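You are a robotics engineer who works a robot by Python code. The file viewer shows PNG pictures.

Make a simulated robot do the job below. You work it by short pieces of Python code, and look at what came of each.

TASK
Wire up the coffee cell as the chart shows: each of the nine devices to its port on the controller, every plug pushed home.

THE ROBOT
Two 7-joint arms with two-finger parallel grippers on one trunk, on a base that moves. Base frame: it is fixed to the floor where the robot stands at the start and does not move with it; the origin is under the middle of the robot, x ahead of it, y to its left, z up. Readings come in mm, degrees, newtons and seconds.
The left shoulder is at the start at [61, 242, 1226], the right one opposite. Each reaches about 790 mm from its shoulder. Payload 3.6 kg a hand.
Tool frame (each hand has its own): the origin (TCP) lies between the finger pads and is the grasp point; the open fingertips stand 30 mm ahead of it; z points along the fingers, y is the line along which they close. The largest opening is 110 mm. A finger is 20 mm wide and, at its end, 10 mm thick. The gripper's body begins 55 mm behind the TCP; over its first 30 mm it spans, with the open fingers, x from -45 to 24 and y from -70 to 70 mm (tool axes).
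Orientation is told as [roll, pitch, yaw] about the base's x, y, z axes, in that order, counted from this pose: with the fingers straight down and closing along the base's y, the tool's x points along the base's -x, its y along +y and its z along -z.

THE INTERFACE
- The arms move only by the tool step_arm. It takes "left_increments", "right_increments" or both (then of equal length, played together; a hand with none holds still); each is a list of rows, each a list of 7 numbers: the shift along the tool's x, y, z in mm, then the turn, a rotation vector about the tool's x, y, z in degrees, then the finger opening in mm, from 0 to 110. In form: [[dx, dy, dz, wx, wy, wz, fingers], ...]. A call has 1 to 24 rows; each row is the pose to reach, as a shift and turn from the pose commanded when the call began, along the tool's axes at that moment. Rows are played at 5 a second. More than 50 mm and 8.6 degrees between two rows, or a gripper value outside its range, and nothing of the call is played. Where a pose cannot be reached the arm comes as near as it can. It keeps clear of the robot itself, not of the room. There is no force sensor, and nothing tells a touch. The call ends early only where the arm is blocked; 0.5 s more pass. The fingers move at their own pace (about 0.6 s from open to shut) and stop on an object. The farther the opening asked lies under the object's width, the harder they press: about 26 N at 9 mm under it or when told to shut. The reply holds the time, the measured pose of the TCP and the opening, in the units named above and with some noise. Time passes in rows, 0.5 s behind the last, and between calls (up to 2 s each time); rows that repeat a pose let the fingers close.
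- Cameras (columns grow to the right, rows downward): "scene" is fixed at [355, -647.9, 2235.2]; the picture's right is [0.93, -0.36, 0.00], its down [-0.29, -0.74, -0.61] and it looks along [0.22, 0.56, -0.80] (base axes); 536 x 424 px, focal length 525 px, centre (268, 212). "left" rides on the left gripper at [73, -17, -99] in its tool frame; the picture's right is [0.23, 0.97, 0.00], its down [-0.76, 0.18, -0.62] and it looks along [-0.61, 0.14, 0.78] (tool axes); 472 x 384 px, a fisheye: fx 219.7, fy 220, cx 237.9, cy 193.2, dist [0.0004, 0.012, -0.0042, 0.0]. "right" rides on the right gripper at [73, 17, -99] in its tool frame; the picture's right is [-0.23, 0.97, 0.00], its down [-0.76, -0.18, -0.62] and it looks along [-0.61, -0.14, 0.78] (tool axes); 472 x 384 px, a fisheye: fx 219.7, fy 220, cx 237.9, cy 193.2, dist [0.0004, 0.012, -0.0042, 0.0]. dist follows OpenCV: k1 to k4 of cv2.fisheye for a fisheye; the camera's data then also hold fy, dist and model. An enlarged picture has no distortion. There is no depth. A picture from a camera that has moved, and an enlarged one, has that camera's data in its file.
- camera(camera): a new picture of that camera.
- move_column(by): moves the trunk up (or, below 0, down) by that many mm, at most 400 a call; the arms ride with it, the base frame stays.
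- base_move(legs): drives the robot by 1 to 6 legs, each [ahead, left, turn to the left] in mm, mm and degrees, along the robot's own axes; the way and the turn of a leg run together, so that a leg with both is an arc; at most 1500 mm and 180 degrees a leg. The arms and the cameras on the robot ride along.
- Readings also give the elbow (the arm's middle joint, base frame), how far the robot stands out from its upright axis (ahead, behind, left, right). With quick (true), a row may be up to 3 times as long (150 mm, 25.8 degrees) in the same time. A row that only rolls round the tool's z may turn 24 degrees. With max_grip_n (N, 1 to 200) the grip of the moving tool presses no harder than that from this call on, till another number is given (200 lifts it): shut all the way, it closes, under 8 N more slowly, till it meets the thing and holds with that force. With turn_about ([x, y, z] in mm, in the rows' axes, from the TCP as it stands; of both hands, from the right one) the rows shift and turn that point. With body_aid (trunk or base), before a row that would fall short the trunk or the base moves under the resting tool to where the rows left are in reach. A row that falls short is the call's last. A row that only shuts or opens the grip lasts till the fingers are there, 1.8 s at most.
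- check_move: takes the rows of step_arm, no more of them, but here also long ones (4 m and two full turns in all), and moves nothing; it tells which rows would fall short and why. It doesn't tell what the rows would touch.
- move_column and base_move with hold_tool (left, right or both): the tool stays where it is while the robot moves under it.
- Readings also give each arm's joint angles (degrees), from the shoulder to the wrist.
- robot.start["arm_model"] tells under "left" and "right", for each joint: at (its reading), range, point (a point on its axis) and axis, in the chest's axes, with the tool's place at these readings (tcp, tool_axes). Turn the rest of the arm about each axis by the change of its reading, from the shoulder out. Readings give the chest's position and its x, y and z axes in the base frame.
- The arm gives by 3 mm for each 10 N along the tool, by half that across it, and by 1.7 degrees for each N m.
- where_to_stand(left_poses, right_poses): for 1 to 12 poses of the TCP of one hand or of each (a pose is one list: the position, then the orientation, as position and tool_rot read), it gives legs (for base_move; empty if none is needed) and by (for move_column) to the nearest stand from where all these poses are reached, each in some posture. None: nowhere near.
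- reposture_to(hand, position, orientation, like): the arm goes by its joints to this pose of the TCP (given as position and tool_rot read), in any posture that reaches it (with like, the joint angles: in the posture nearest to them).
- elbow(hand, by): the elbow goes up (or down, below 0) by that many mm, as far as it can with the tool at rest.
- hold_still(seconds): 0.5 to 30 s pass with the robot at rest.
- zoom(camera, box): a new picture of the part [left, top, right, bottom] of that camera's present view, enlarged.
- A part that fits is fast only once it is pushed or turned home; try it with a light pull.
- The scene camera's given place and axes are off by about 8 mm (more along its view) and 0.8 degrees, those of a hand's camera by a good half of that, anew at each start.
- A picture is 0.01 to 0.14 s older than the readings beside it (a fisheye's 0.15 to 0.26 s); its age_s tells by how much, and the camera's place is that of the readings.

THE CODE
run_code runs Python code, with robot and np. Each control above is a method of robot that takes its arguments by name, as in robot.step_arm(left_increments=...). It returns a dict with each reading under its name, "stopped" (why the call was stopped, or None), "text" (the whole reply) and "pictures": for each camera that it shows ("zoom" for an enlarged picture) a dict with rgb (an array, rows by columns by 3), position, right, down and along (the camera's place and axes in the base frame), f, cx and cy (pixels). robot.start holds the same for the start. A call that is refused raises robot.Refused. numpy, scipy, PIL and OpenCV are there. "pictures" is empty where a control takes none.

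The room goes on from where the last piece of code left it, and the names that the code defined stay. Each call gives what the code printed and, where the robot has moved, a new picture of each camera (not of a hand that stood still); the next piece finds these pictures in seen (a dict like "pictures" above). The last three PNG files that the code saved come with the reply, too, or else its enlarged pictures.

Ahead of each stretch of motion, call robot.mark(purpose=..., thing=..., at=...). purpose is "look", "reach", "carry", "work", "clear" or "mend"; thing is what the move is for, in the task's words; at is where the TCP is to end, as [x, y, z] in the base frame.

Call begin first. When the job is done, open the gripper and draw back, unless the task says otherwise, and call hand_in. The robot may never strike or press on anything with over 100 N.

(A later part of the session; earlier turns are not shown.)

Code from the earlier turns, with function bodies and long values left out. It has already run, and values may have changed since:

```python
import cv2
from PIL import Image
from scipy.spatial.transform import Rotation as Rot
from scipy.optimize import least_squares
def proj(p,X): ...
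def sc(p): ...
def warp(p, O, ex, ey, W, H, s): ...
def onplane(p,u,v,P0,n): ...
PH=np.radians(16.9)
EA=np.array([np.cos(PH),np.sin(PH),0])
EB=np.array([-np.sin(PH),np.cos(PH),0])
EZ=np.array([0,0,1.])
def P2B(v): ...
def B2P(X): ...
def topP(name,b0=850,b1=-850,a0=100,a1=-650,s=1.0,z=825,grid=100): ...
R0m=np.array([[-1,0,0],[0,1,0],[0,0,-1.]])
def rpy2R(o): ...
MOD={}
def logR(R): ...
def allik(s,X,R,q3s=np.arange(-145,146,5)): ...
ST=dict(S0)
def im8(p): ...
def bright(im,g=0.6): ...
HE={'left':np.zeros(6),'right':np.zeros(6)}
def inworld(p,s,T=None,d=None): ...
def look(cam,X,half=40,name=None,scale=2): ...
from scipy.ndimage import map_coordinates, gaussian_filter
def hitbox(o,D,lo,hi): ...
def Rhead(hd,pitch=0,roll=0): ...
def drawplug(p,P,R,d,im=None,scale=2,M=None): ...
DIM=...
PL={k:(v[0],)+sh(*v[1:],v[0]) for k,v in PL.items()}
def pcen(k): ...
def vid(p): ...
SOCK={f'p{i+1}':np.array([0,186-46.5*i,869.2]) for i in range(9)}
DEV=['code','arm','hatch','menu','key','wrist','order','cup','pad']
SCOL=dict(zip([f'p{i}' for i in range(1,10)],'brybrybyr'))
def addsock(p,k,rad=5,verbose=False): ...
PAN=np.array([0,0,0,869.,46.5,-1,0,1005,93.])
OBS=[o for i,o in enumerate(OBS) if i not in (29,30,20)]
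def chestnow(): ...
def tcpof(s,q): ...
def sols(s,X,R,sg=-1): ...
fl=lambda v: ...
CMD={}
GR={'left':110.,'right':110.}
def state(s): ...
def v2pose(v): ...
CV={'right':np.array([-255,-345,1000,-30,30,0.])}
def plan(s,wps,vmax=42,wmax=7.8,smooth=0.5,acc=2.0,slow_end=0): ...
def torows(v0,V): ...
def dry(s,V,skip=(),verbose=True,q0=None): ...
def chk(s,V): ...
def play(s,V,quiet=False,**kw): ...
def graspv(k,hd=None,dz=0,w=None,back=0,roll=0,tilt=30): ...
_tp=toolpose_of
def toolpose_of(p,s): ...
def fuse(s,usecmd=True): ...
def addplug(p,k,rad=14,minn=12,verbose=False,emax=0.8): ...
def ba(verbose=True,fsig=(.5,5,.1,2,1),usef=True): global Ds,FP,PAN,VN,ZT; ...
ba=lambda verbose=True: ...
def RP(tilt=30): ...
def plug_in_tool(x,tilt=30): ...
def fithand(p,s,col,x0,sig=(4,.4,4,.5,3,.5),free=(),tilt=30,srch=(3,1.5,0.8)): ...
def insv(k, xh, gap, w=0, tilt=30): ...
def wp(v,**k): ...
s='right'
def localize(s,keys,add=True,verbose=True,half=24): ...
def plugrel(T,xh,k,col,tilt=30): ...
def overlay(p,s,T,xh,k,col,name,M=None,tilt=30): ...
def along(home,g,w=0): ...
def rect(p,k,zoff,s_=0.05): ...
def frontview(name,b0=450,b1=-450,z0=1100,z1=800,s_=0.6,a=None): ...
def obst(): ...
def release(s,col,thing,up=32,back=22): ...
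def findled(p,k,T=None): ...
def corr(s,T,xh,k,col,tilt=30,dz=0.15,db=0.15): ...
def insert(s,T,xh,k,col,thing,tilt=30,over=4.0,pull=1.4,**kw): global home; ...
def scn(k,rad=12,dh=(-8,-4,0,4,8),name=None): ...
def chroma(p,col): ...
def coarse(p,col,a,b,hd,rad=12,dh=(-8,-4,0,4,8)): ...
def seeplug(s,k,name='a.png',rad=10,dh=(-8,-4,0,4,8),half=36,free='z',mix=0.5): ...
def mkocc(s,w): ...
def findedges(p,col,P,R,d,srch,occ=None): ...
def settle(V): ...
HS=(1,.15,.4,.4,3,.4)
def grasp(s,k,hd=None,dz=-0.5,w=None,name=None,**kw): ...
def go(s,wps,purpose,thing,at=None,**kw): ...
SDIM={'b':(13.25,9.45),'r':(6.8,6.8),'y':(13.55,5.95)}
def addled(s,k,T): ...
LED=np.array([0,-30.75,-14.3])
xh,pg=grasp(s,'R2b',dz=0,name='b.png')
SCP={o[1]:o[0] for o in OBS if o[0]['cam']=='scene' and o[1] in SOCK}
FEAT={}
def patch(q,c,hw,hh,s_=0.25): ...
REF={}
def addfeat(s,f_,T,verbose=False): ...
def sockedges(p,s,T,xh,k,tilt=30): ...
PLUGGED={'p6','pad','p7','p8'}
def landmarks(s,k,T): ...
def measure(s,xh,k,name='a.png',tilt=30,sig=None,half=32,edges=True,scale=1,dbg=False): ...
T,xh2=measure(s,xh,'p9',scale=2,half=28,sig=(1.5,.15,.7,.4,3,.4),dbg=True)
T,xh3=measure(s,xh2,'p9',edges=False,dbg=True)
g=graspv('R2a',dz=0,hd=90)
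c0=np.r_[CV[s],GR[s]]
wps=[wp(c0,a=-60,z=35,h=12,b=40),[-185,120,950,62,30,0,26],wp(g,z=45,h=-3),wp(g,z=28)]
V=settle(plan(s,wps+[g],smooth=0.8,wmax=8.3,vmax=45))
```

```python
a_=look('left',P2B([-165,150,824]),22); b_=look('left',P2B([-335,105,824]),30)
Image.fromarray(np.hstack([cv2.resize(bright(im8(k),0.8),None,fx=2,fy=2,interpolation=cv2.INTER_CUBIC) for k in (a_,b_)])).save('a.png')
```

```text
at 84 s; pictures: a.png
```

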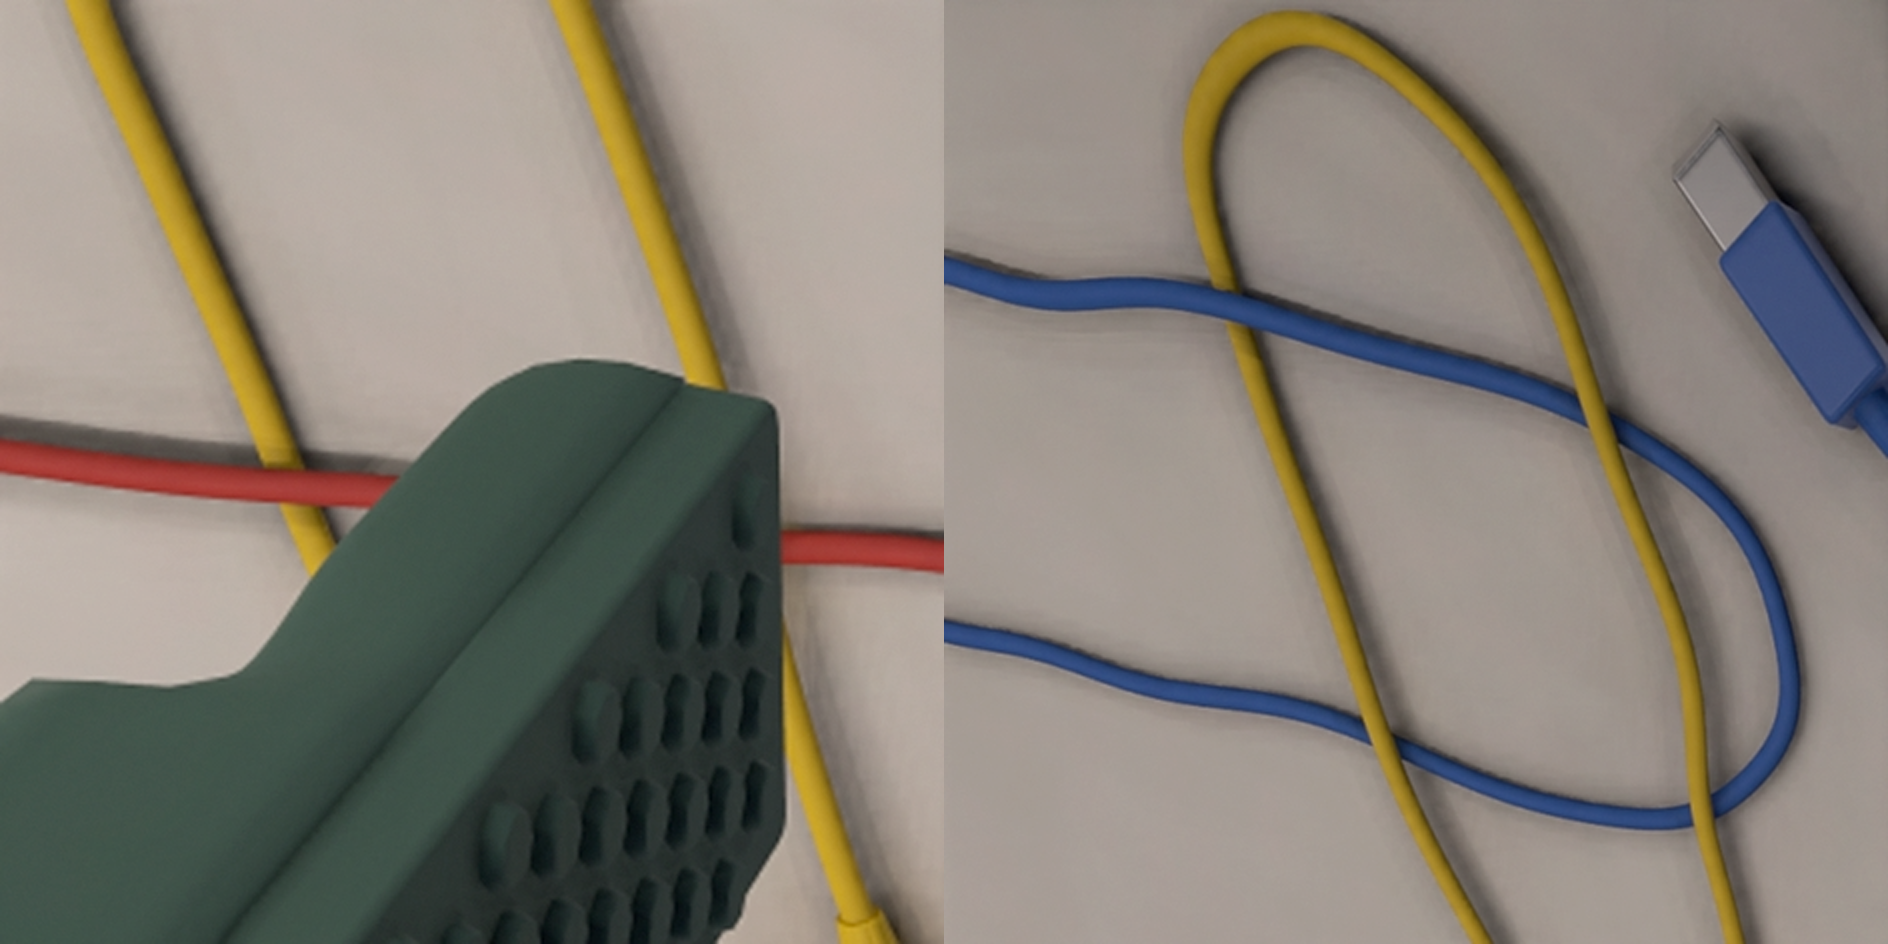

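```python
s='left'
X=np.array(ST['left_position']); R=rpy2R(ST['left_tool_rot']); print(B2P(X),ST['left_tool_rot'],ST['left_joint angles'])
e_=Rot.from_matrix(R@R0m.T).as_euler('ZXY',degrees=True); print(e_)
CV['left']=np.r_[B2P(X),e_[0]-np.degrees(PH),-e_[2],e_[1]]; CMD['left']=v2pose(CV['left']); state('left')
n_=scn('Y1a')
g=graspv('Y1a',dz=-0.3); print(g)
wps=[wp(g,z=110,a=-60,b=40,h=-4,t=-8,w=10),wp(g,z=30)]
V=settle(plan(s,wps,smooth=0.8,wmax=8.3,vmax=45)); dry(s,V); print(chk(s,V)['text'])
Xp,Rp=v2pose(wp(g,z=30)); ss=sols('left',Xp,Rp); print(ss[ss[:,2]<0][::3].round())
```

```text
[-296.48  312.36 1110.2 ] [0.1, 1.6, 17.1] [169.5, 55.2, -132.6, 120.4, 163.7, -110.0, 86.7]
[17.1  0.1  1.6]
left t=84.0 P=[-296.48  312.36 1110.2 ] w=109.8 q=[ 170   55 -133  120  164 -110   87] chest z 1117.9 err(panel)=[0. 0. 0.] rot=[ 0. -0. -0.]
scene Y1a [-84.03 200.38  16.37] (29, 0.4107078042035756) 34 was [-83.7 200.5  14.1]
[-110.77  193.64  852.41   14.13   30.      0.     30.75]
rows 10 ikerr 0.3 margin 3 qend [ 125   24 -132  107   86  -67  124] other 261 {'table': (31.0, 'tip', 9)}
every row is in reach
[[ 134.   15. -145.  107.   86.  -52.  126.]
 [ 124.   25. -130.  107.   86.  -69.  124.]
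 [ 112.   32. -115.  107.   85.  -83.  123.]
 [ 101.   35. -100.  107.   84.  -96.  121.]
 [  89.   35.  -85.  107.   82. -107.  120.]
 [  77.   33.  -70.  107.   80. -118.  118.]
 [  65.   28.  -55.  107.   77. -129.  115.]
 [  55.   19.  -40.  107.   72. -140.  109.]
 [  46.    5.  -25.  107.   58. -145.   95.]
 [  40.  -12.  -10.  107.   32. -138.   69.]]
at 84 s; pictures: scene, 870_zoom.png
```

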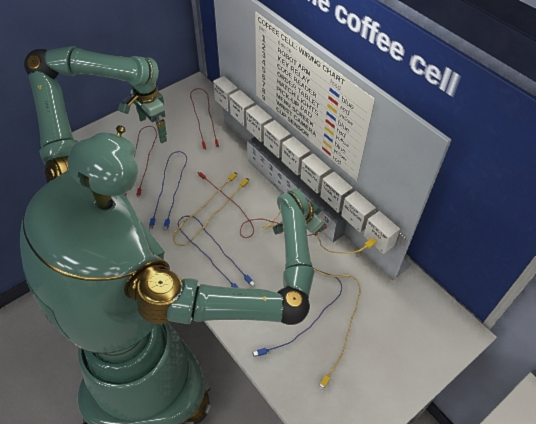

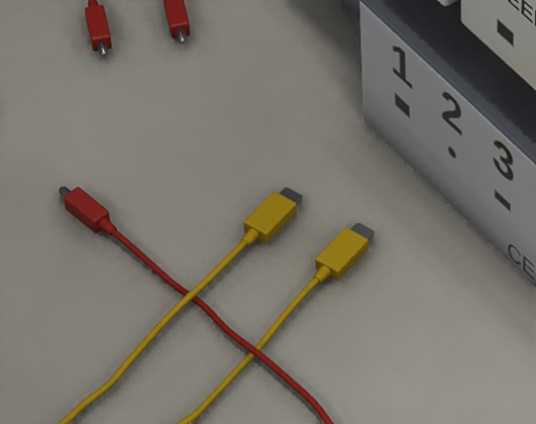

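```python
wps=[wp(g,z=115,a=-60,b=40,h=-4,t=-8,w=10),wp(g,z=36)]
go(s,wps,'reach','yellow lead, plug for port 3',at=g,smooth=0.8)
pc=robot.camera(camera=s)['pictures'][s]; Xc,Rc=_tp(pc,s); print('cam-derived',B2P(Xc)-CV[s][:3],np.degrees(logR(Rc@CMD[s][1].T)))
Xf,Rf=tcpof(s,ST[s+'_joint angles']); print('fk',B2P(Xf)-CV[s][:3],np.degrees(logR(Rf@CMD[s][1].T)))
new=seeplug(s,'Y1a'); nb=seeplug(s,'Y1b',None)
```

```text
rows 10 ikerr 0.3 margin 3 qend [ 126   24 -132  107   87  -67  124] other 260 {'table': (37.0, 'tip', 9)}
left t=87.2 P=[-112.95  194.73  889.4 ] w=31.2 q=[ 119   29 -122  108   86  -77  123] chest z 1119.1 err(panel)=[-2.18  1.09  0.99] rot=[-0.1   0.17 -0.13]
cam-derived [-1.84  0.43  1.95] [ 0.07  0.06 -0.1 ]
fk [-1.45  1.55  2.33] [ 0.07  0.04 -0.14]
Y1a [-80.45 200.72  16.54 819.18] (128, 0.26721809184710515) 148 -> [-81.21 200.45]
Y1b [-66.37 152.62  16.36 820.98] (119, 0.3036708738133846) 141 -> [-66.   152.62]
at 87 s; pictures: scene, left, a.png
```

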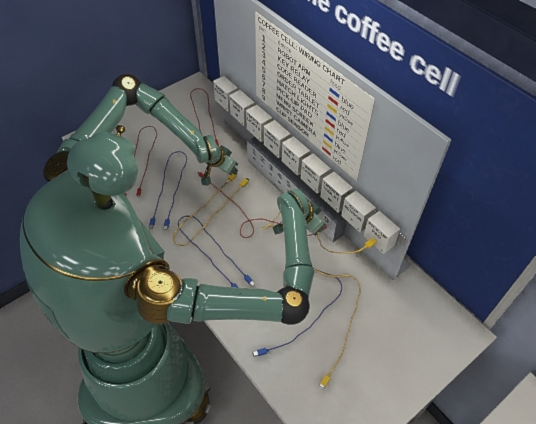

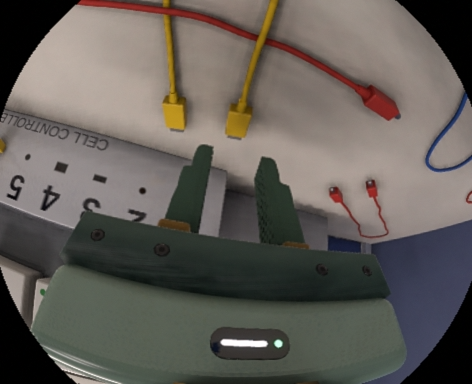

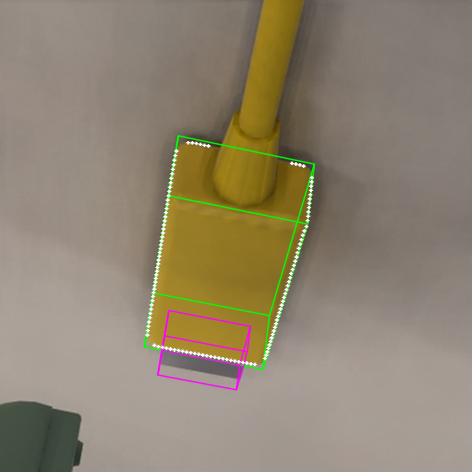

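```python
CV['left'][:3]+=[-1.5,0.8,1.3]; CMD['left']=v2pose(CV['left']); fuse(s)
for k in ['p2','p3','p4','p5']: addsock(look(s,P2B(SOCK[k]),22),k,5,True)
for k in ['Y1b','R0i','R0o']: addplug(look(s,pcen(k),26),k,verbose=True)
HEr0=HE['right'].copy(); PAN0=PAN.copy()
so=ba(); print(VN[vid(OBS[-1][0])])
PL['Y1a']=seeplug(s,'Y1a',None); PL['Y1b']=seeplug(s,'Y1b',None)
Image.fromarray(np.zeros((4,4,3),np.uint8)).save('a.png')
```

```text
left p2 [-0.    0.02  1.46] [ 7.1  6.9 36.3] OK
left p3 [0.   0.05 1.5 ] [13.7  6.  80.2] OK
left p4 [0.   0.26 1.63] [ 13.2   9.3 121.8] OK
left p5 [-0.    0.43  1.77] [ 7.   6.9 36.1] OK
left Y1b [-65.83 152.87  16.44] 168 199 0.32 OK
left R0i [ -52.24  350.16 -115.  ] 53 91 0.17 OK
left R0o [ -95.89  370.92 -115.05] 51 82 1.03 
cost 85.44917584382283 363
HE l [ 2.37  1.66 -1.59  0.09  0.09  0.13] [0.37 0.21 0.64 0.06 0.07 0.06]
HE r [-2.93 -1.64  3.8   0.26 -0.09  0.02] [0.34 0.16 0.63 0.05 0.06 0.05]
scene [15.06 17.55 -8.51 -0.6  -0.16 -0.29] [1.25 0.91 1.21 0.03 0.04 0.04]
ZT 820.9905998426002 0.6907797881042739
PAN [  -8.72    1.06    0.14  870.72   46.02    0.01    0.   1005.85   92.03] [0.4  0.27 0.04 0.68 0.04 0.1  0.06 0.64 0.08]
FP [ 9.7   0.93  1.   29.26 -0.25] [0.07 0.15 0.   0.68 0.3 ]
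[-0.04  0.17 -0.8   0.05  0.04 -0.06]
Y1a [-81.3  200.92  16.52 820.06] (128, 0.2705685114808267) 148 -> [-81.87 200.72]
Y1b [-67.08 152.85  16.33 821.65] (119, 0.3061295872589954) 141 -> [-66.63 152.85]
at 87 s; pictures: none, as the robot has not moved
```

```python
xhL,pg=grasp(s,'Y1a',dz=-0.6,name='b.png')
c0=np.r_[CV[s],0]
go(s,[wp(c0,z=70,a=-25,b=10),[-270,345,990,35,30,0,0]],'carry','yellow lead, lifted off the red lead',vmax=40)
_=topP('a.png',b0=500,b1=-200,a0=20,a1=-480,s=0.7,grid=100)
```

```text
left t=88.9 P=[-109.1   193.66  851.4 ] w=15.7 q=[ 114   27 -123  105   81  -76  127] chest z 1119.1 err(panel)=[-0.42  0.89 -0.81] rot=[-0.14 -0.1  -0.02]
x0 [ 27.96   0.   -26.91] fit [ 25.85   0.01 -25.7    0.03   0.47   0.47] (85, 0.13)
rows 11 ikerr 12.5 margin 3 qend [ 159   56 -144  141  107  -92  138] other 258 {'table': (7.9, 'tip', 0)}
left t=92.0 P=[-269.47  345.54  989.6 ] w=15.6 q=[ 143   66 -124  144  109 -109  145] chest z 1119.1 err(panel)=[ 0.53  0.54 -0.4 ] rot=[-0.08  0.39  0.15]
at 92 s; pictures: scene, left, b.png, a.png
```

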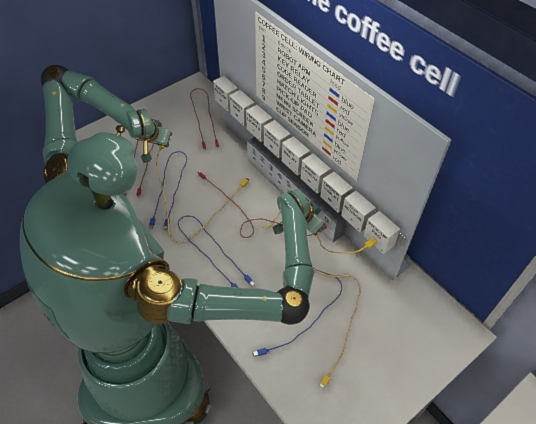

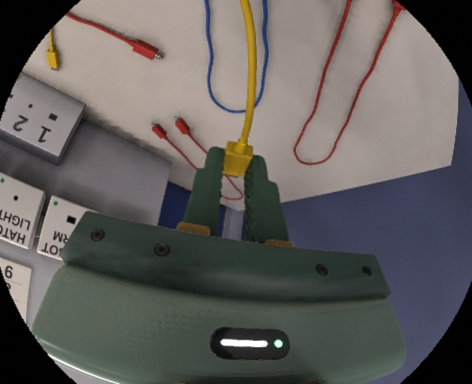

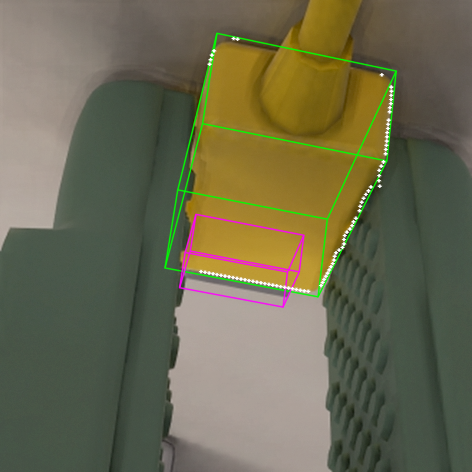

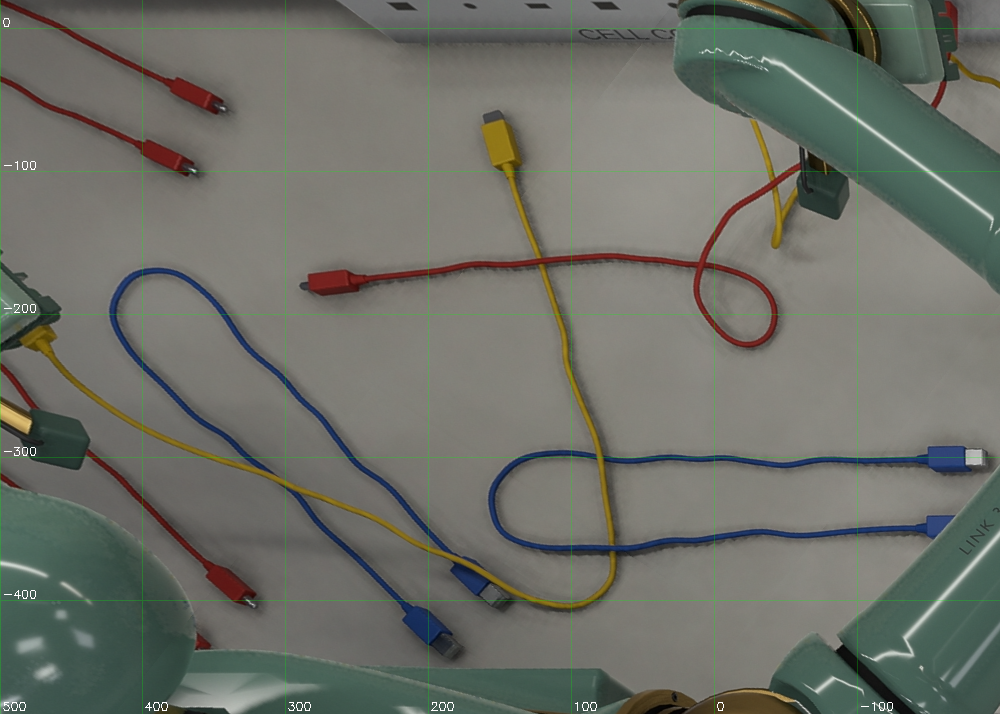

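```python
s='right'
n2_=scn('R2a'); PL['R2a']=n2_; PL['R2a']=seeplug('left','R2a',None,half=24,mix=0)
g=graspv('R2a',dz=-0.5,hd=min(PL['R2a'][3],92)); print(g)
c0=np.r_[CV[s],GR[s]]
wps=[wp(c0,a=-60,z=35,h=12,b=40),[-185,120,950,62,30,0,26],wp(g,z=45,h=-3),wp(g,z=28)]
go(s,wps,'reach','red lead, plug for CUP SENSOR',at=g,smooth=0.8)
new=seeplug(s,'R2a',half=30)
```

```text
scene R2a [-179.93  278.88   96.43] (24, 0.4086253036442525) 28 was [-178.5  284.    93.7]
R2a [-178.65  278.46   97.03  819.69] (95, 0.24831236934430906) 123 -> [-179.72  278.39]
[-177.34  250.55  852.77   92.     30.      0.     25.65]
rows 15 ikerr 0.3 margin 9 qend [ 82 -14 -73  59  98 -83  -1] other 87 {'ctrl': (35.4, 'tip', 0), 'devs': (48.8, 'box', 0), 'table': (28.8, 'tip', 14)}
right t=95.4 P=[-177.06  252.04  880.7 ] w=25.8 q=[ 82 -14 -73  59  98 -82  -2] chest z 1119.1 err(panel)=[ 0.28  1.49 -0.07] rot=[ 0.16  0.15 -0.05]
R2a [-179.84  278.89   96.97  820.56] (146, 0.2864102436462774) 174 -> [-179.86  278.6 ]
at 95 s; pictures: scene, right, a.png
```

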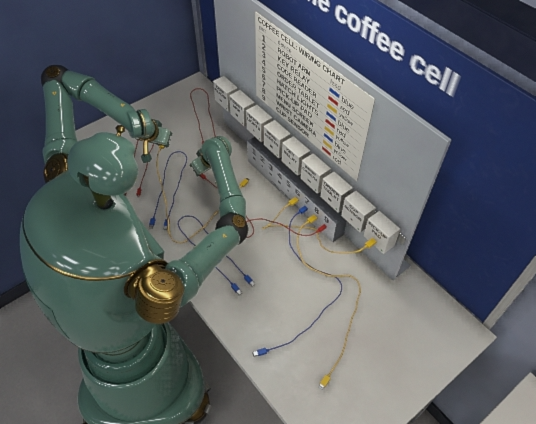

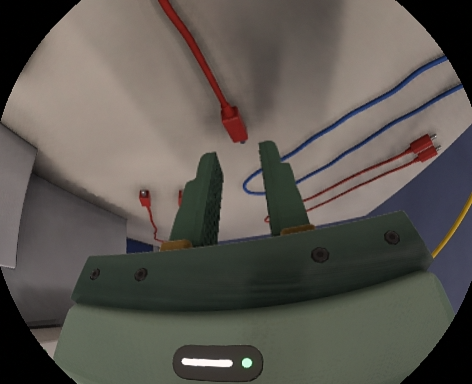

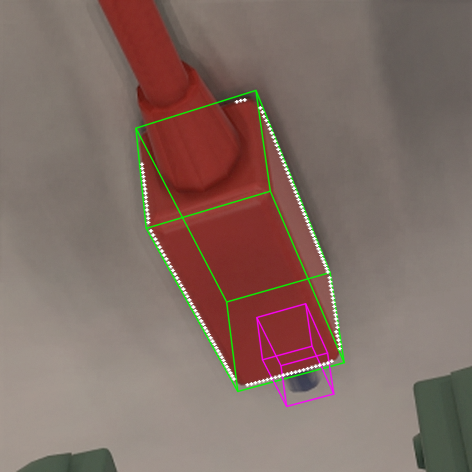

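```python
PL['R2a']=new
xh,pg=grasp(s,'R2a',dz=-0.4,hd=95)
xn=xh.copy(); xn[3:6]=0
tv=insv('cup',xn,22); c0=np.r_[CV[s],0]
go(s,[wp(c0,z=80,a=-5,b=-25,h=-12),[-215,0,1020,35,30,0,0],wp(tv,a=-110,z=10,h=5,b=20),wp(tv,a=-30,z=2),tv],'carry','red lead, plug for CUP SENSOR')
T,xh2=measure(s,xh,'cup',scale=2,half=28,sig=(1.5,.15,.7,.4,3,.4),dbg=True)
```

```text
right t=96.8 P=[-177.06  251.    853.3 ] w=10.7 q=[ 80 -16 -73  54  98 -81  -9] chest z 1119.1 err(panel)=[-0.19  0.19  0.64] rot=[0.  0.  0.1]
x0 [ 27.96   0.   -26.06] fit [ 26.32   0.35 -25.78   1.38  -0.36  -0.02] (79, 0.043)
rows 19 ikerr 0.2 margin 9 qend [102  54 -75  95 102 -99  71] other 82 {'table': (11.3, 'tip', 0), 'devs': (23.5, 'tip', 18)}
right t=100.9 P=[ -57.05 -277.62 1031.4 ] w=10.7 q=[102  54 -74  95 102 -99  70] chest z 1119.0 err(panel)=[-0.68 -2.13 -0.22] rot=[ 0.17  0.05 -0.24]
no edges [-2.68 -2.05 -0.66]
{'wrist': [-0.1, 0.0], 'order': [0.3, -0.3], 'led_wrist': [0.5, 0.1], 'led_order': [-1.0, 0.5]}
loc 4 marks 0 edges rms 0.61 true-cmd [-2.69 -2.05 -0.66] sd [0.53 0.25 0.32]
 hand [ 26.25   0.47 -25.7    0.85  -0.25   0.68] (94, 0.067) 
 shoulder [-24.75  -1.93  -0.56] tip [-15.25  -1.84  -0.51] ang [ 0.91 -0.31  0.58]
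at 101 s; pictures: scene, right, a.png
```

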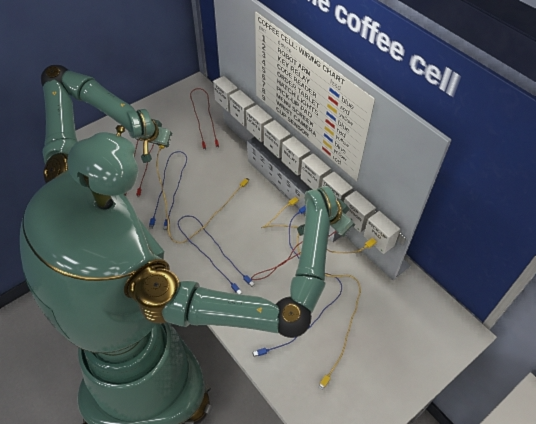

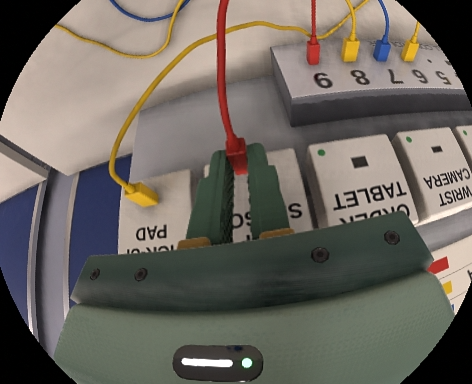

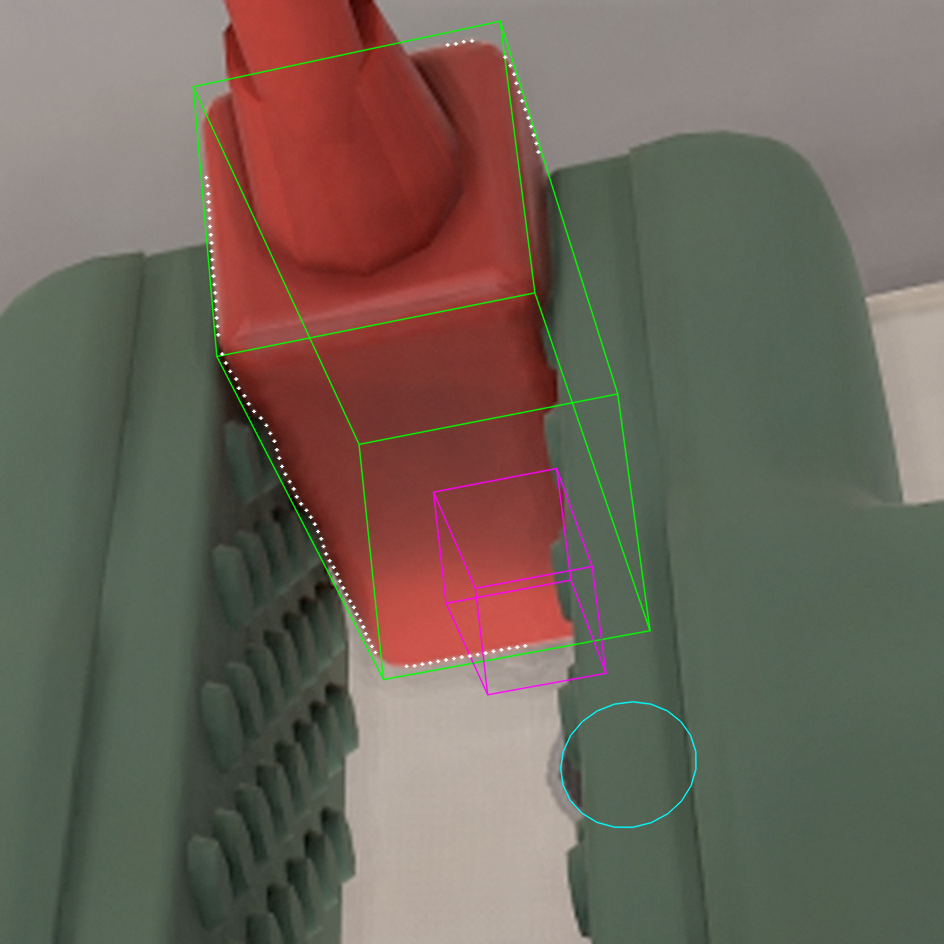

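```python
def landmarks(s,k,T):
    p0=robot.camera(camera=s)['pictures'][s]; q=inworld(p0,s,T); ob=[];nm=[]; n0=len(OBS)
    near=lambda c,r:abs(c[1]-SOCK[k][1])<r and 20<proj(q,P2B(c))[0]<455 and 15<proj(q,P2B(c))[1]<250
    for kk in SOCK:
        if kk!=k and kk not in PLUGGED and near(SOCK[kk],260): addsock(look(s,P2B(SOCK[kk]),24),kk,4.5)
    for o in OBS[n0:]: ob.append((o[0],P2B(SOCK[o[1]]),np.array(o[2:4]),o[4]*1.3)); nm.append(o[1])
    del OBS[n0:]
    if k in DEV:
        for kk in DEV:
            if near(SOCK[kk]+LED,200):
                o=addled(s,kk,T)
                if o is not None: ob.append(o); nm.append('led_'+kk)
    for f_ in REF:
        if (f_[0]=='d' or k in DEV) and near(REF[f_][0],190 if f_[0]=='d' else 125):
            o=addfeat(s,f_,T)
            if o is not None: ob.append((o[0],o[1],o[2],o[3]*1.4)); nm.append(f_)
    return ob,nm
T,xh2=measure(s,xh,'cup',scale=1,half=28,sig=(1.5,.3,.7,.6,3,.4),dbg=True,name='b.png')
sho,tip,ang=plugrel(T,xh2,'cup','r'); assert abs(sho[1]+1.9)<.6 and abs(sho[2]+.5)<.7
insert(s,T,xh2,'cup','r','red plug into CUP SENSOR, then a light pull',db=0.0,dz=0.3)
T,xh3=measure(s,xh2,'cup',edges=False)
```

```text
no edges [-2.68 -2.04 -0.66]
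{'wrist': [-0.2, 0.0], 'order': [0.3, -0.3], 'led_wrist': [0.5, 0.1], 'led_order': [-1.1, 0.5]}
loc 4 marks 0 edges rms 0.61 true-cmd [-2.69 -2.03 -0.66] sd [0.53 0.25 0.32]
 hand [ 26.34   0.47 -25.74   1.08  -0.37   0.73] (95, 0.065) 
 shoulder [-24.65  -1.92  -0.6 ] tip [-15.15  -1.81  -0.53] ang [ 1.15 -0.42  0.64]
right t=103.8 P=[ -34.41 -273.63 1032.8 ] w=10.6 q=[ 102   49  -75   88  101 -100   69] chest z 1119.8 err(panel)=[-1.48 -0.6   0.08] rot=[-0.45  0.36 -0.13]
loc 12 marks 0 edges rms 0.62 true-cmd [-2.03 -1.57  0.14] sd [0.12 0.09 0.11]
 hand [ 27.11   0.18 -26.16   0.1   -0.64   0.39] (83, 0.093) 
 shoulder [-0.34 -0.15  0.31] tip [ 9.16 -0.18  0.22] ang [-1.11  0.53 -0.18]
at 104 s; pictures: scene, right, b.png, a.png
```

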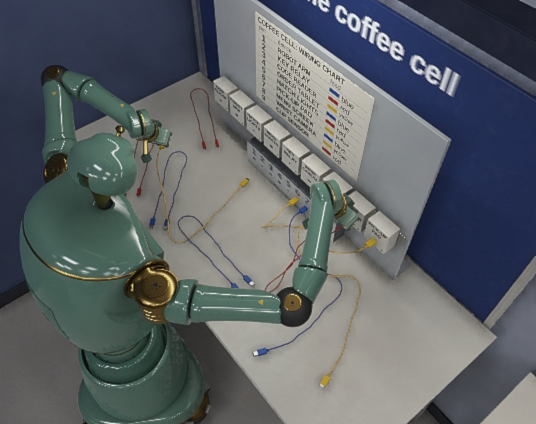

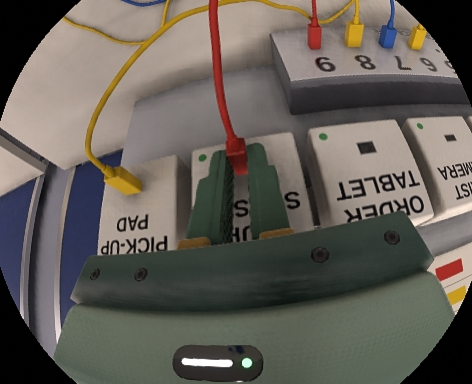

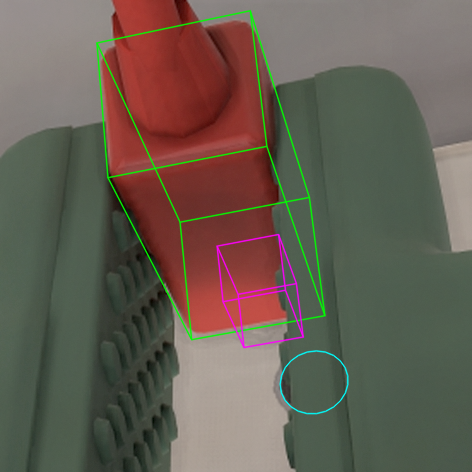

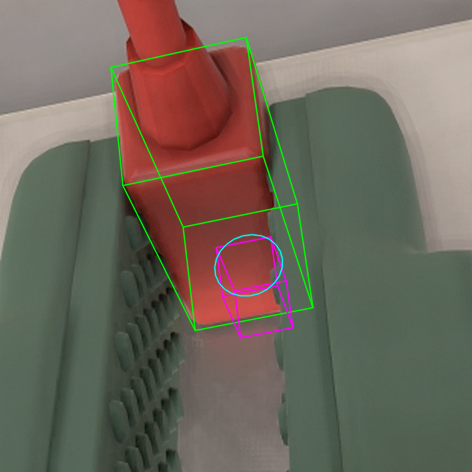

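```python
PLUGGED.add('cup')
release(s,'r','red plug in CUP SENSOR'); fuse(s)
s='left'
X,R=CMD[s]; p=look(s,X+R@plug_in_tool(xhL)[0],32); x,m,M,e,q=fithand(p,s,'y',xhL,sig=(2,.2,.8,.4,3,.4)); print(x[:6],e); xh=x[:6]
xn=xh.copy(); xn[3:6]=0
tv=insv('p3',xn,21); c0=np.r_[CV[s],0]
go(s,[[-215,170,950,15,30,0,0],wp(tv,a=-80,z=20,h=3,b=10),wp(tv,a=-30,z=4),tv],'carry','yellow lead, plug for port 3')
T,xh2=measure(s,xh,'p3',scale=2,half=32,sig=(1.5,.2,.7,.4,3,.4),dbg=True)
```

```text
[ 26.36  -0.11 -25.95  -0.13   0.62   0.09] (102, 0.076)
rows 12 ikerr 2.5 margin 1 qend [ 108   17 -107   87   87  -78  101] other 273 {'table': (44.7, 'tip', 11), 'devs': (39.9, 'box', 11), 'ctrl': (23.9, 'tip', 11)}
left t=108.8 P=[-57.66  93.27 897.1 ] w=15.6 q=[ 107   17 -106   87   88  -79  102] chest z 1120.0 err(panel)=[-1.36  0.17  0.43] rot=[-0.22  0.14  0.06]
no edges [-1.68  0.64  0.67]
{'p1': [-0.3, -0.8], 'p4': [-1.2, -0.1], 'p5': [1.0, 0.3], 'd6': [-1.2, -0.8], 'd7': [-0.4, -1.1]}
loc 5 marks 26 edges rms 0.69 true-cmd [-1.68  0.75  0.75] sd [0.11 0.12 0.15]
 hand [ 26.55  -0.08 -26.18  -0.01   0.68   0.26] (104, 0.073) 
 shoulder [-22.52   0.65   0.49] tip [-13.02   0.67   0.36] ang [-0.18  0.74  0.12]
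at 109 s; pictures: scene, right, left, a.png
```

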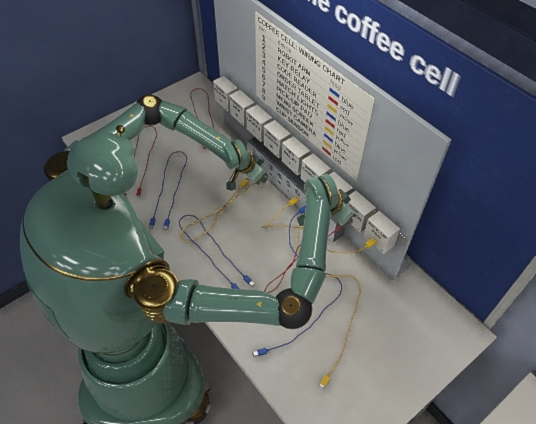

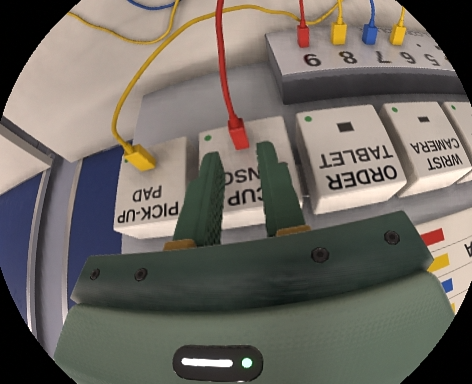

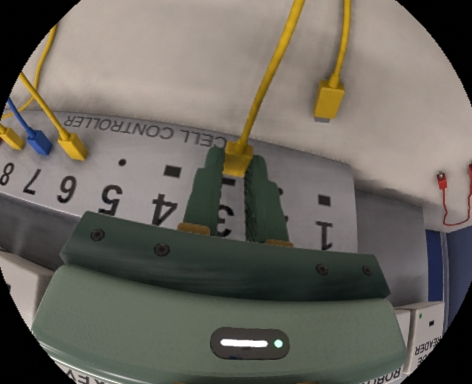

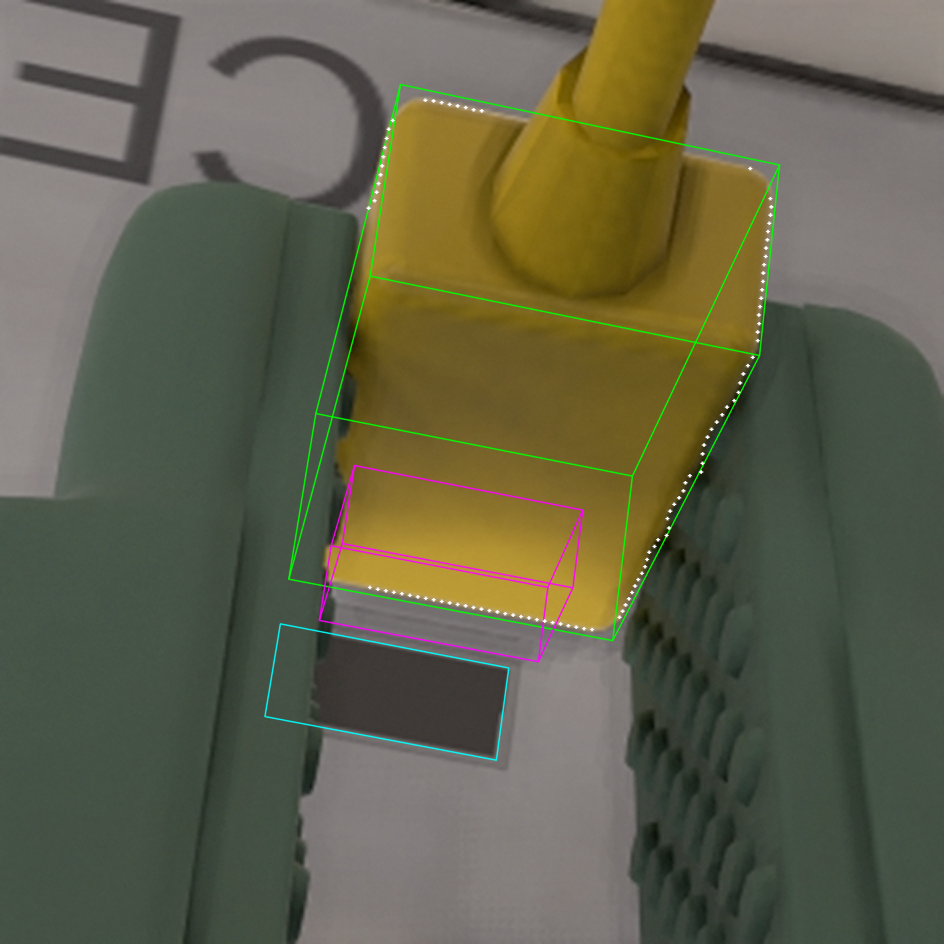

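```python
insert(s,T,xh2,'p3','y','yellow plug into port 3, then a light pull',db=0.0,dz=0.35)
T,xh3=measure(s,xh2,'p3',edges=False)
PLUGGED.add('p3')
_=topP('b.png',b0=500,b1=-600,a0=20,a1=-480,s=0.9,grid=100)
```

```text
left t=111.7 P=[-35.79  93.   896.8 ] w=15.6 q=[ 106   15 -105   81   87  -78   97] chest z 1120.1 err(panel)=[-0.27  0.58  0.62] rot=[ 0.09 -0.14  0.25]
loc 8 marks 0 edges rms 0.83 true-cmd [0.27 0.34 0.09] sd [0.11 0.11 0.09]
 hand [ 26.53  -0.08 -26.14  -0.04   0.61   0.26] (104, 0.052) 
 shoulder [ 0.64 -0.29 -0.15] tip [10.14 -0.25 -0.09] ang [ 0.11 -0.34  0.24]
at 112 s; pictures: scene, left, a.png, b.png
```

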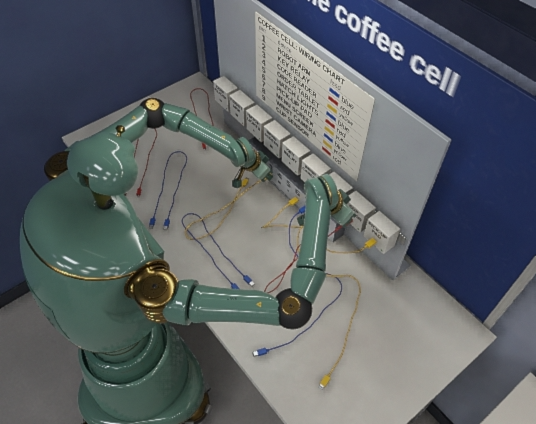

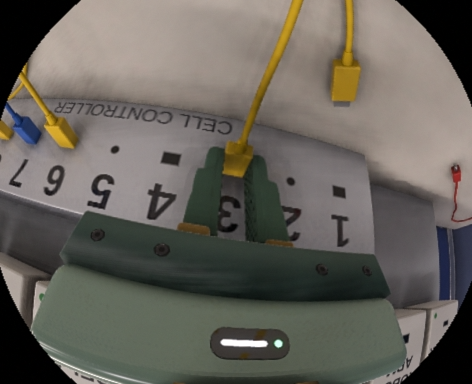

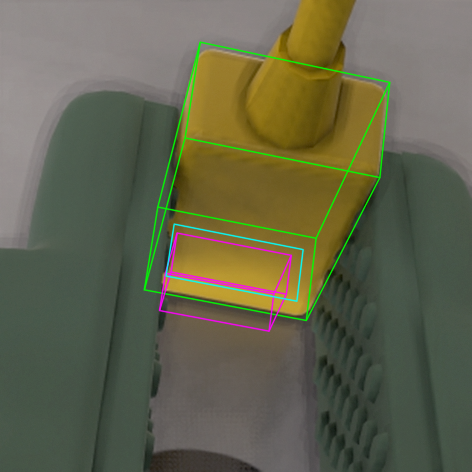

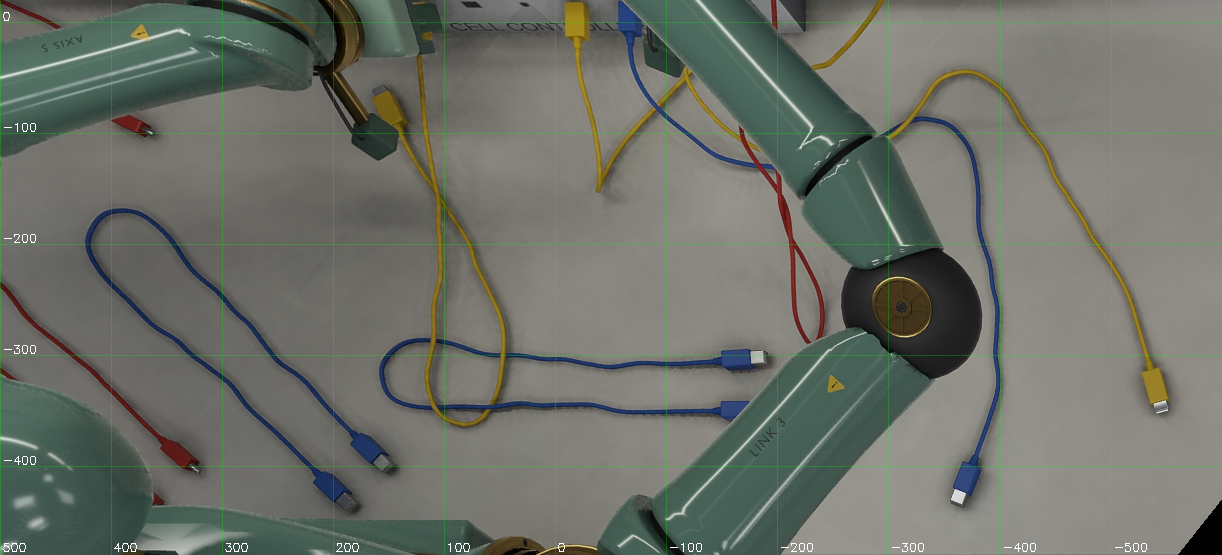

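```python
c_=chestnow(); print(B2P(c_[0]))
def chs(db,da=0,dh=0):
    c=chestnow(); Rz=Rot.from_euler('z',dh,degrees=True).as_matrix(); B=np.r_[ST['robot x, y, heading'][:2],0]
    return B+Rz@(c[0]-B)+db*EB+da*EA,Rz@c[1]
def show2(s,name,v,ch):
    X,R=v2pose(v); X=(X-ch[0])@ch[1]; R=ch[1].T@R; ss=np.array([q for q in allik(s,X,R) if q[5]<0 and q[2]<=0]); d=np.linalg.norm(X-190*R[:,2]-MOD[s]['pt'][1])
    if len(ss)==0: print(name,round(d),'none'); return
    mg=np.minimum(ss-MOD[s]['rng'][:,0],MOD[s]['rng'][:,1]-ss); out=''
    for sg in (1,-1):
        m=(ss[:,6]*sg>0)
        if m.any(): i=np.argmax(np.where(m,mg.min(1),-1)); out+=f' {ss[i].round().astype(int)} m{mg[i].min():.0f} q3 {ss[m,2].min():.0f}..{ss[m,2].max():.0f}'
    print(name,round(d),out)
xn=np.array([27.5,0,-25.5,0,0,0])
for db,da,dh in ((0,0,0),(70,10,0),(120,10,0),(150,10,0)):
    ch=chs(db,da,dh); print('--',db,da,dh)
    for hd in (-88,-75): show2('right',f'B2a {hd}',graspv('B2a',hd=hd),ch)
    show2('right','B3b',graspv('B3b',hd=165),ch); show2('right','order',insv('order',xn,0),ch); show2('right','menu',insv('menu',xn,0),ch)
    show2('left','R0o',graspv('R0o',hd=-112),ch); show2('left','R0i',graspv('R0i',hd=-100),ch)
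    for k in ('key','p5'): show2('left',k,insv(k,xn,0),ch)
show2('left','B2b',graspv('B2b'),chs(0)); show2('left','B2b',graspv('B2b',hd=-82),chs(0))
```

```text
[-604.75   38.03 1120.1 ]
-- 0 0 0
B2a -88 332  [ 116   22 -125  124  122 -107 -139] m20 q3 -145..-95
B2a -75 310  [ 121   19 -130  129  114 -100 -148] m15 q3 -145..-95
B3b 359  [ -16  104    0  118  139  -97 -111] m25 q3 -145..0
order 462  [112  41 -90  91 102 -92  79] m53 q3 -145..0
menu 548  [112  -4 -90  60 102 -98  95] m19 q3 -145..-30
R0o 582  [  77   36  -45   42  131 -132  -62] m32 q3 -105..-5
R0i 597  [  87   30  -65   27  136 -115  -68] m25 q3 -145..0
key 539  [112   0 -90  64 102 -98  96] m23 q3 -145..-25
p5 536  [ 95   0 -90  66  82 -90  97] m23 q3 -145..-25
-- 70 10 0
B2a -88 298  [ 123   33 -135  132  113 -101 -146] m12 q3 -145..-95
B2a -75 275  [ 122   35 -135  137  106 -103 -152] m7 q3 -145..-95
B3b 394  [  15  100  -30  110  139 -106 -119] m25 q3 -145..-25
order 455  [116  51 -95  93 104 -87  70] m51 q3 -145..-5
menu 505  [113  10 -90  77 102 -99  98] m33 q3 -145..-15
R0o 551  [  72   36  -45   59  131 -127  -51] m33 q3 -115..-15
R0i 569  [  74   29  -40   50  120 -121  -47] m43 q3 -115..0
key 571  [113 -14 -90  49 102 -97  94] m9 q3 -135..-45
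p5 568  [ 95 -14 -90  50  82 -89  95] m9 q3 -135..-45
-- 120 10 0
B2a -88 289  [ 122   46 -135  134  109 -108 -151] m10 q3 -145..-85
B2a -75 266  [ 125   46 -140  139  100 -104 -159] m5 q3 -145..-80
B3b 429  [  32   97  -45  100  140 -113 -124] m24 q3 -145..-25
order 463  [113  56 -90  91 104 -88  62] m53 q3 -145..0
menu 485  [113  19 -90  84 102 -98  97] m42 q3 -145..-10
R0o 541  [  71   32  -45   63  128 -125  -45] m36 q3 -120..-15
R0i 561  [  72   25  -40   54  117 -119  -42] m45 q3 -115..0
key 603 none
p5 600 none
-- 150 10 0
B2a -88 287  [ 121   54 -135  134  106 -111 -155] m10 q3 -145..-75
B2a -75 265  [ 124   55 -140  139   97 -107 -165] m5 q3 -145..-65
B3b 452  [  50   95  -60   94  140 -119 -127] m24 q3 -145..-25
order 470  [113  58 -90  89 105 -87  57] m55 q3 -145..0
menu 475  [113  24 -90  87 102 -98  95] m47 q3 -145..-5
R0o 537  [  70   29  -45   65  126 -124  -43] m38 q3 -120..-10
R0i 558  [  74   24  -45   56  118 -115  -41] m46 q3 -120..0
key 623 none
p5 620 none
B2b 420  [ 80  -4 -90 103  83 -80  39] m19 q3 -125..-55
B2b 413  [ 78  -4 -90 105  78 -84  51] m19 q3 -125..-55
at 112 s; pictures: none, as the robot has not moved
```

```python
release(s,'y','yellow plug in port 3'); fuse(s)
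n_=scn('B2a'); n_=scn('B2b')
g=graspv('B2b',dz=-0.4); print(g)
c0=np.r_[CV[s],GR[s]]
wps=[wp(c0,a=-80,z=25,h=-12,b=-20),[-290,-70,940,-60,30,0,28],wp(g,z=50,h=4),wp(g,z=30)]
V=settle(plan(s,wps+[g],smooth=0.8,wmax=8.3,vmax=45)); dry(s,V); print(chk(s,V)['text'])
```

```text
scene B2a [-303.25 -178.08  -86.07] (24, 0.17071131801920436) 36 was [-301.7 -178.1  -88.8]
scene B2b [-350.09 -160.92  -89.99] (9, 0.3163965584362458) 36 was [-350.2 -177.3  -89.9]
[-350.25 -149.29  852.87  -89.92   30.      0.     28.65]
rows 15 ikerr 0.2 margin 18 qend [  94   -5 -101  103   85  -63   41] other 191 {'ctrl': (34.9, 'tip', 0), 'devs': (50.1, 'box', 0), 'table': (0.9, 'tip', 14)}
every row is in reach
at 113 s; pictures: scene, left, 1179_zoom.png, 1181_zoom.png
```

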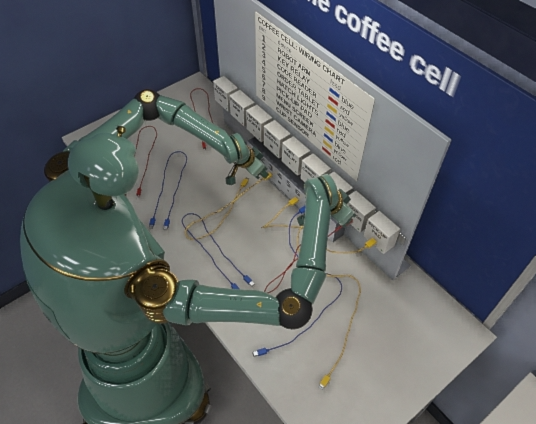

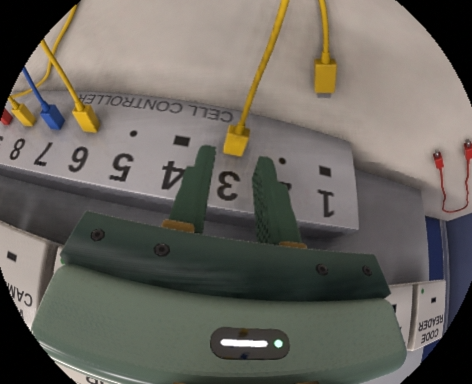

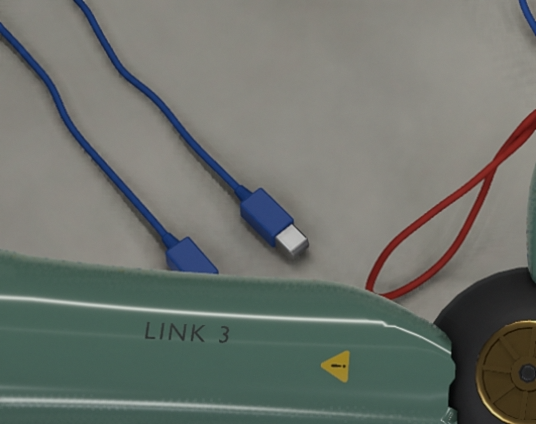

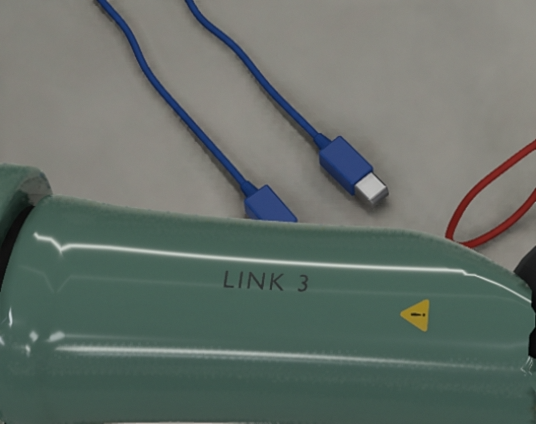

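```python
PL['B2a']=('b',-303.2,-178.1,-86.1)
go(s,wps,'reach','blue lead, plug for port 4',at=g,smooth=0.8)
new=seeplug(s,'B2b',half=32); nb=seeplug(s,'B2a',None,half=32)
```

```text
rows 15 ikerr 0.1 margin 18 qend [ 98  -5 -98 104  89 -65  42] other 189 {'ctrl': (33.9, 'tip', 0), 'devs': (49.2, 'box', 0), 'table': (30.9, 'tip', 14)}
left t=116.6 P=[-349.57 -148.93  883.3 ] w=28.0 q=[ 98  -5 -98 105  89 -65  43] chest z 1116.6 err(panel)=[0.68 0.37 0.43] rot=[-0.05 -0.19 -0.18]
B2b [-350.96 -177.37  -90.04  820.63] (141, 0.4410167893626197) 163 -> [-350.99 -177.12]
B2a [-304.28 -178.99  -86.43  820.27] (126, 0.3171212387468449) 152 -> [-304.49 -178.49]
at 117 s; pictures: scene, left, a.png
```

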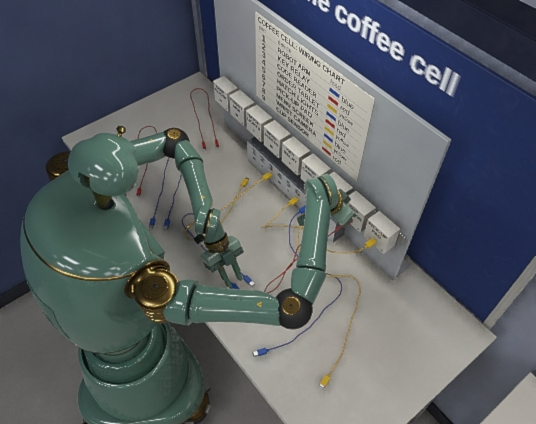

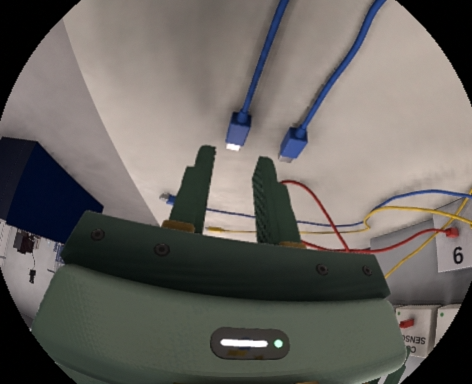

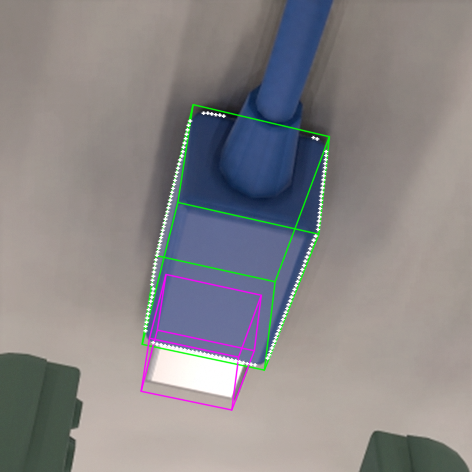

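```python
PL['B2b']=new; PL['B2a']=nb
xh,pg=grasp(s,'B2b',dz=-0.4)
xn=xh.copy(); xn[3:6]=0
tv=insv('p4',xn,24); c0=np.r_[CV[s],0]
go(s,[wp(c0,z=60,a=8,b=15,h=8),[-250,-20,935,-40,30,0,0],wp(tv,a=-80,z=22,h=-4,b=-5),wp(tv,a=-30,z=4),tv],'carry','blue lead, plug for port 4')
T,xh2=measure(s,xh,'p4',scale=2,half=30,sig=(1.5,.15,.5,.4,3,.4))
```

```text
left t=118.1 P=[-352.19 -147.92  852.6 ] w=14.1 q=[  94   -5 -101  104   84  -64   42] chest z 1116.6 err(panel)=[-1.23  1.24 -0.09] rot=[-0.07 -0.11 -0.01]
x0 [ 27.96   0.   -25.51] fit [ 27.82  -0.16 -25.66  -0.21   0.85   0.44] (83, 0.213)
rows 16 ikerr 0.2 margin 18 qend [ 107    9 -106   82   89  -81  104] other 195 {'table': (10.6, 'tip', 0), 'devs': (44.1, 'box', 15), 'ctrl': (28.3, 'tip', 15)}
left t=121.6 P=[-61.12  46.46 896.7 ] w=14.0 q=[ 107   10 -105   82   89  -82  104] chest z 1116.6 err(panel)=[-0.47 -0.66  0.32] rot=[-0.14  0.17  0.11]
loc 5 marks 13 edges rms 0.59 true-cmd [-1.96  0.05  0.78] sd [0.11 0.09 0.16]
 hand [ 28.07  -0.24 -25.86  -0.15   1.     0.08] (95, 0.151) 
 shoulder [-25.74  -0.06   0.53] tip [-12.25  -0.03   0.28] ang [-0.29  1.08  0.14]
at 122 s; pictures: scene, left, a.png
```

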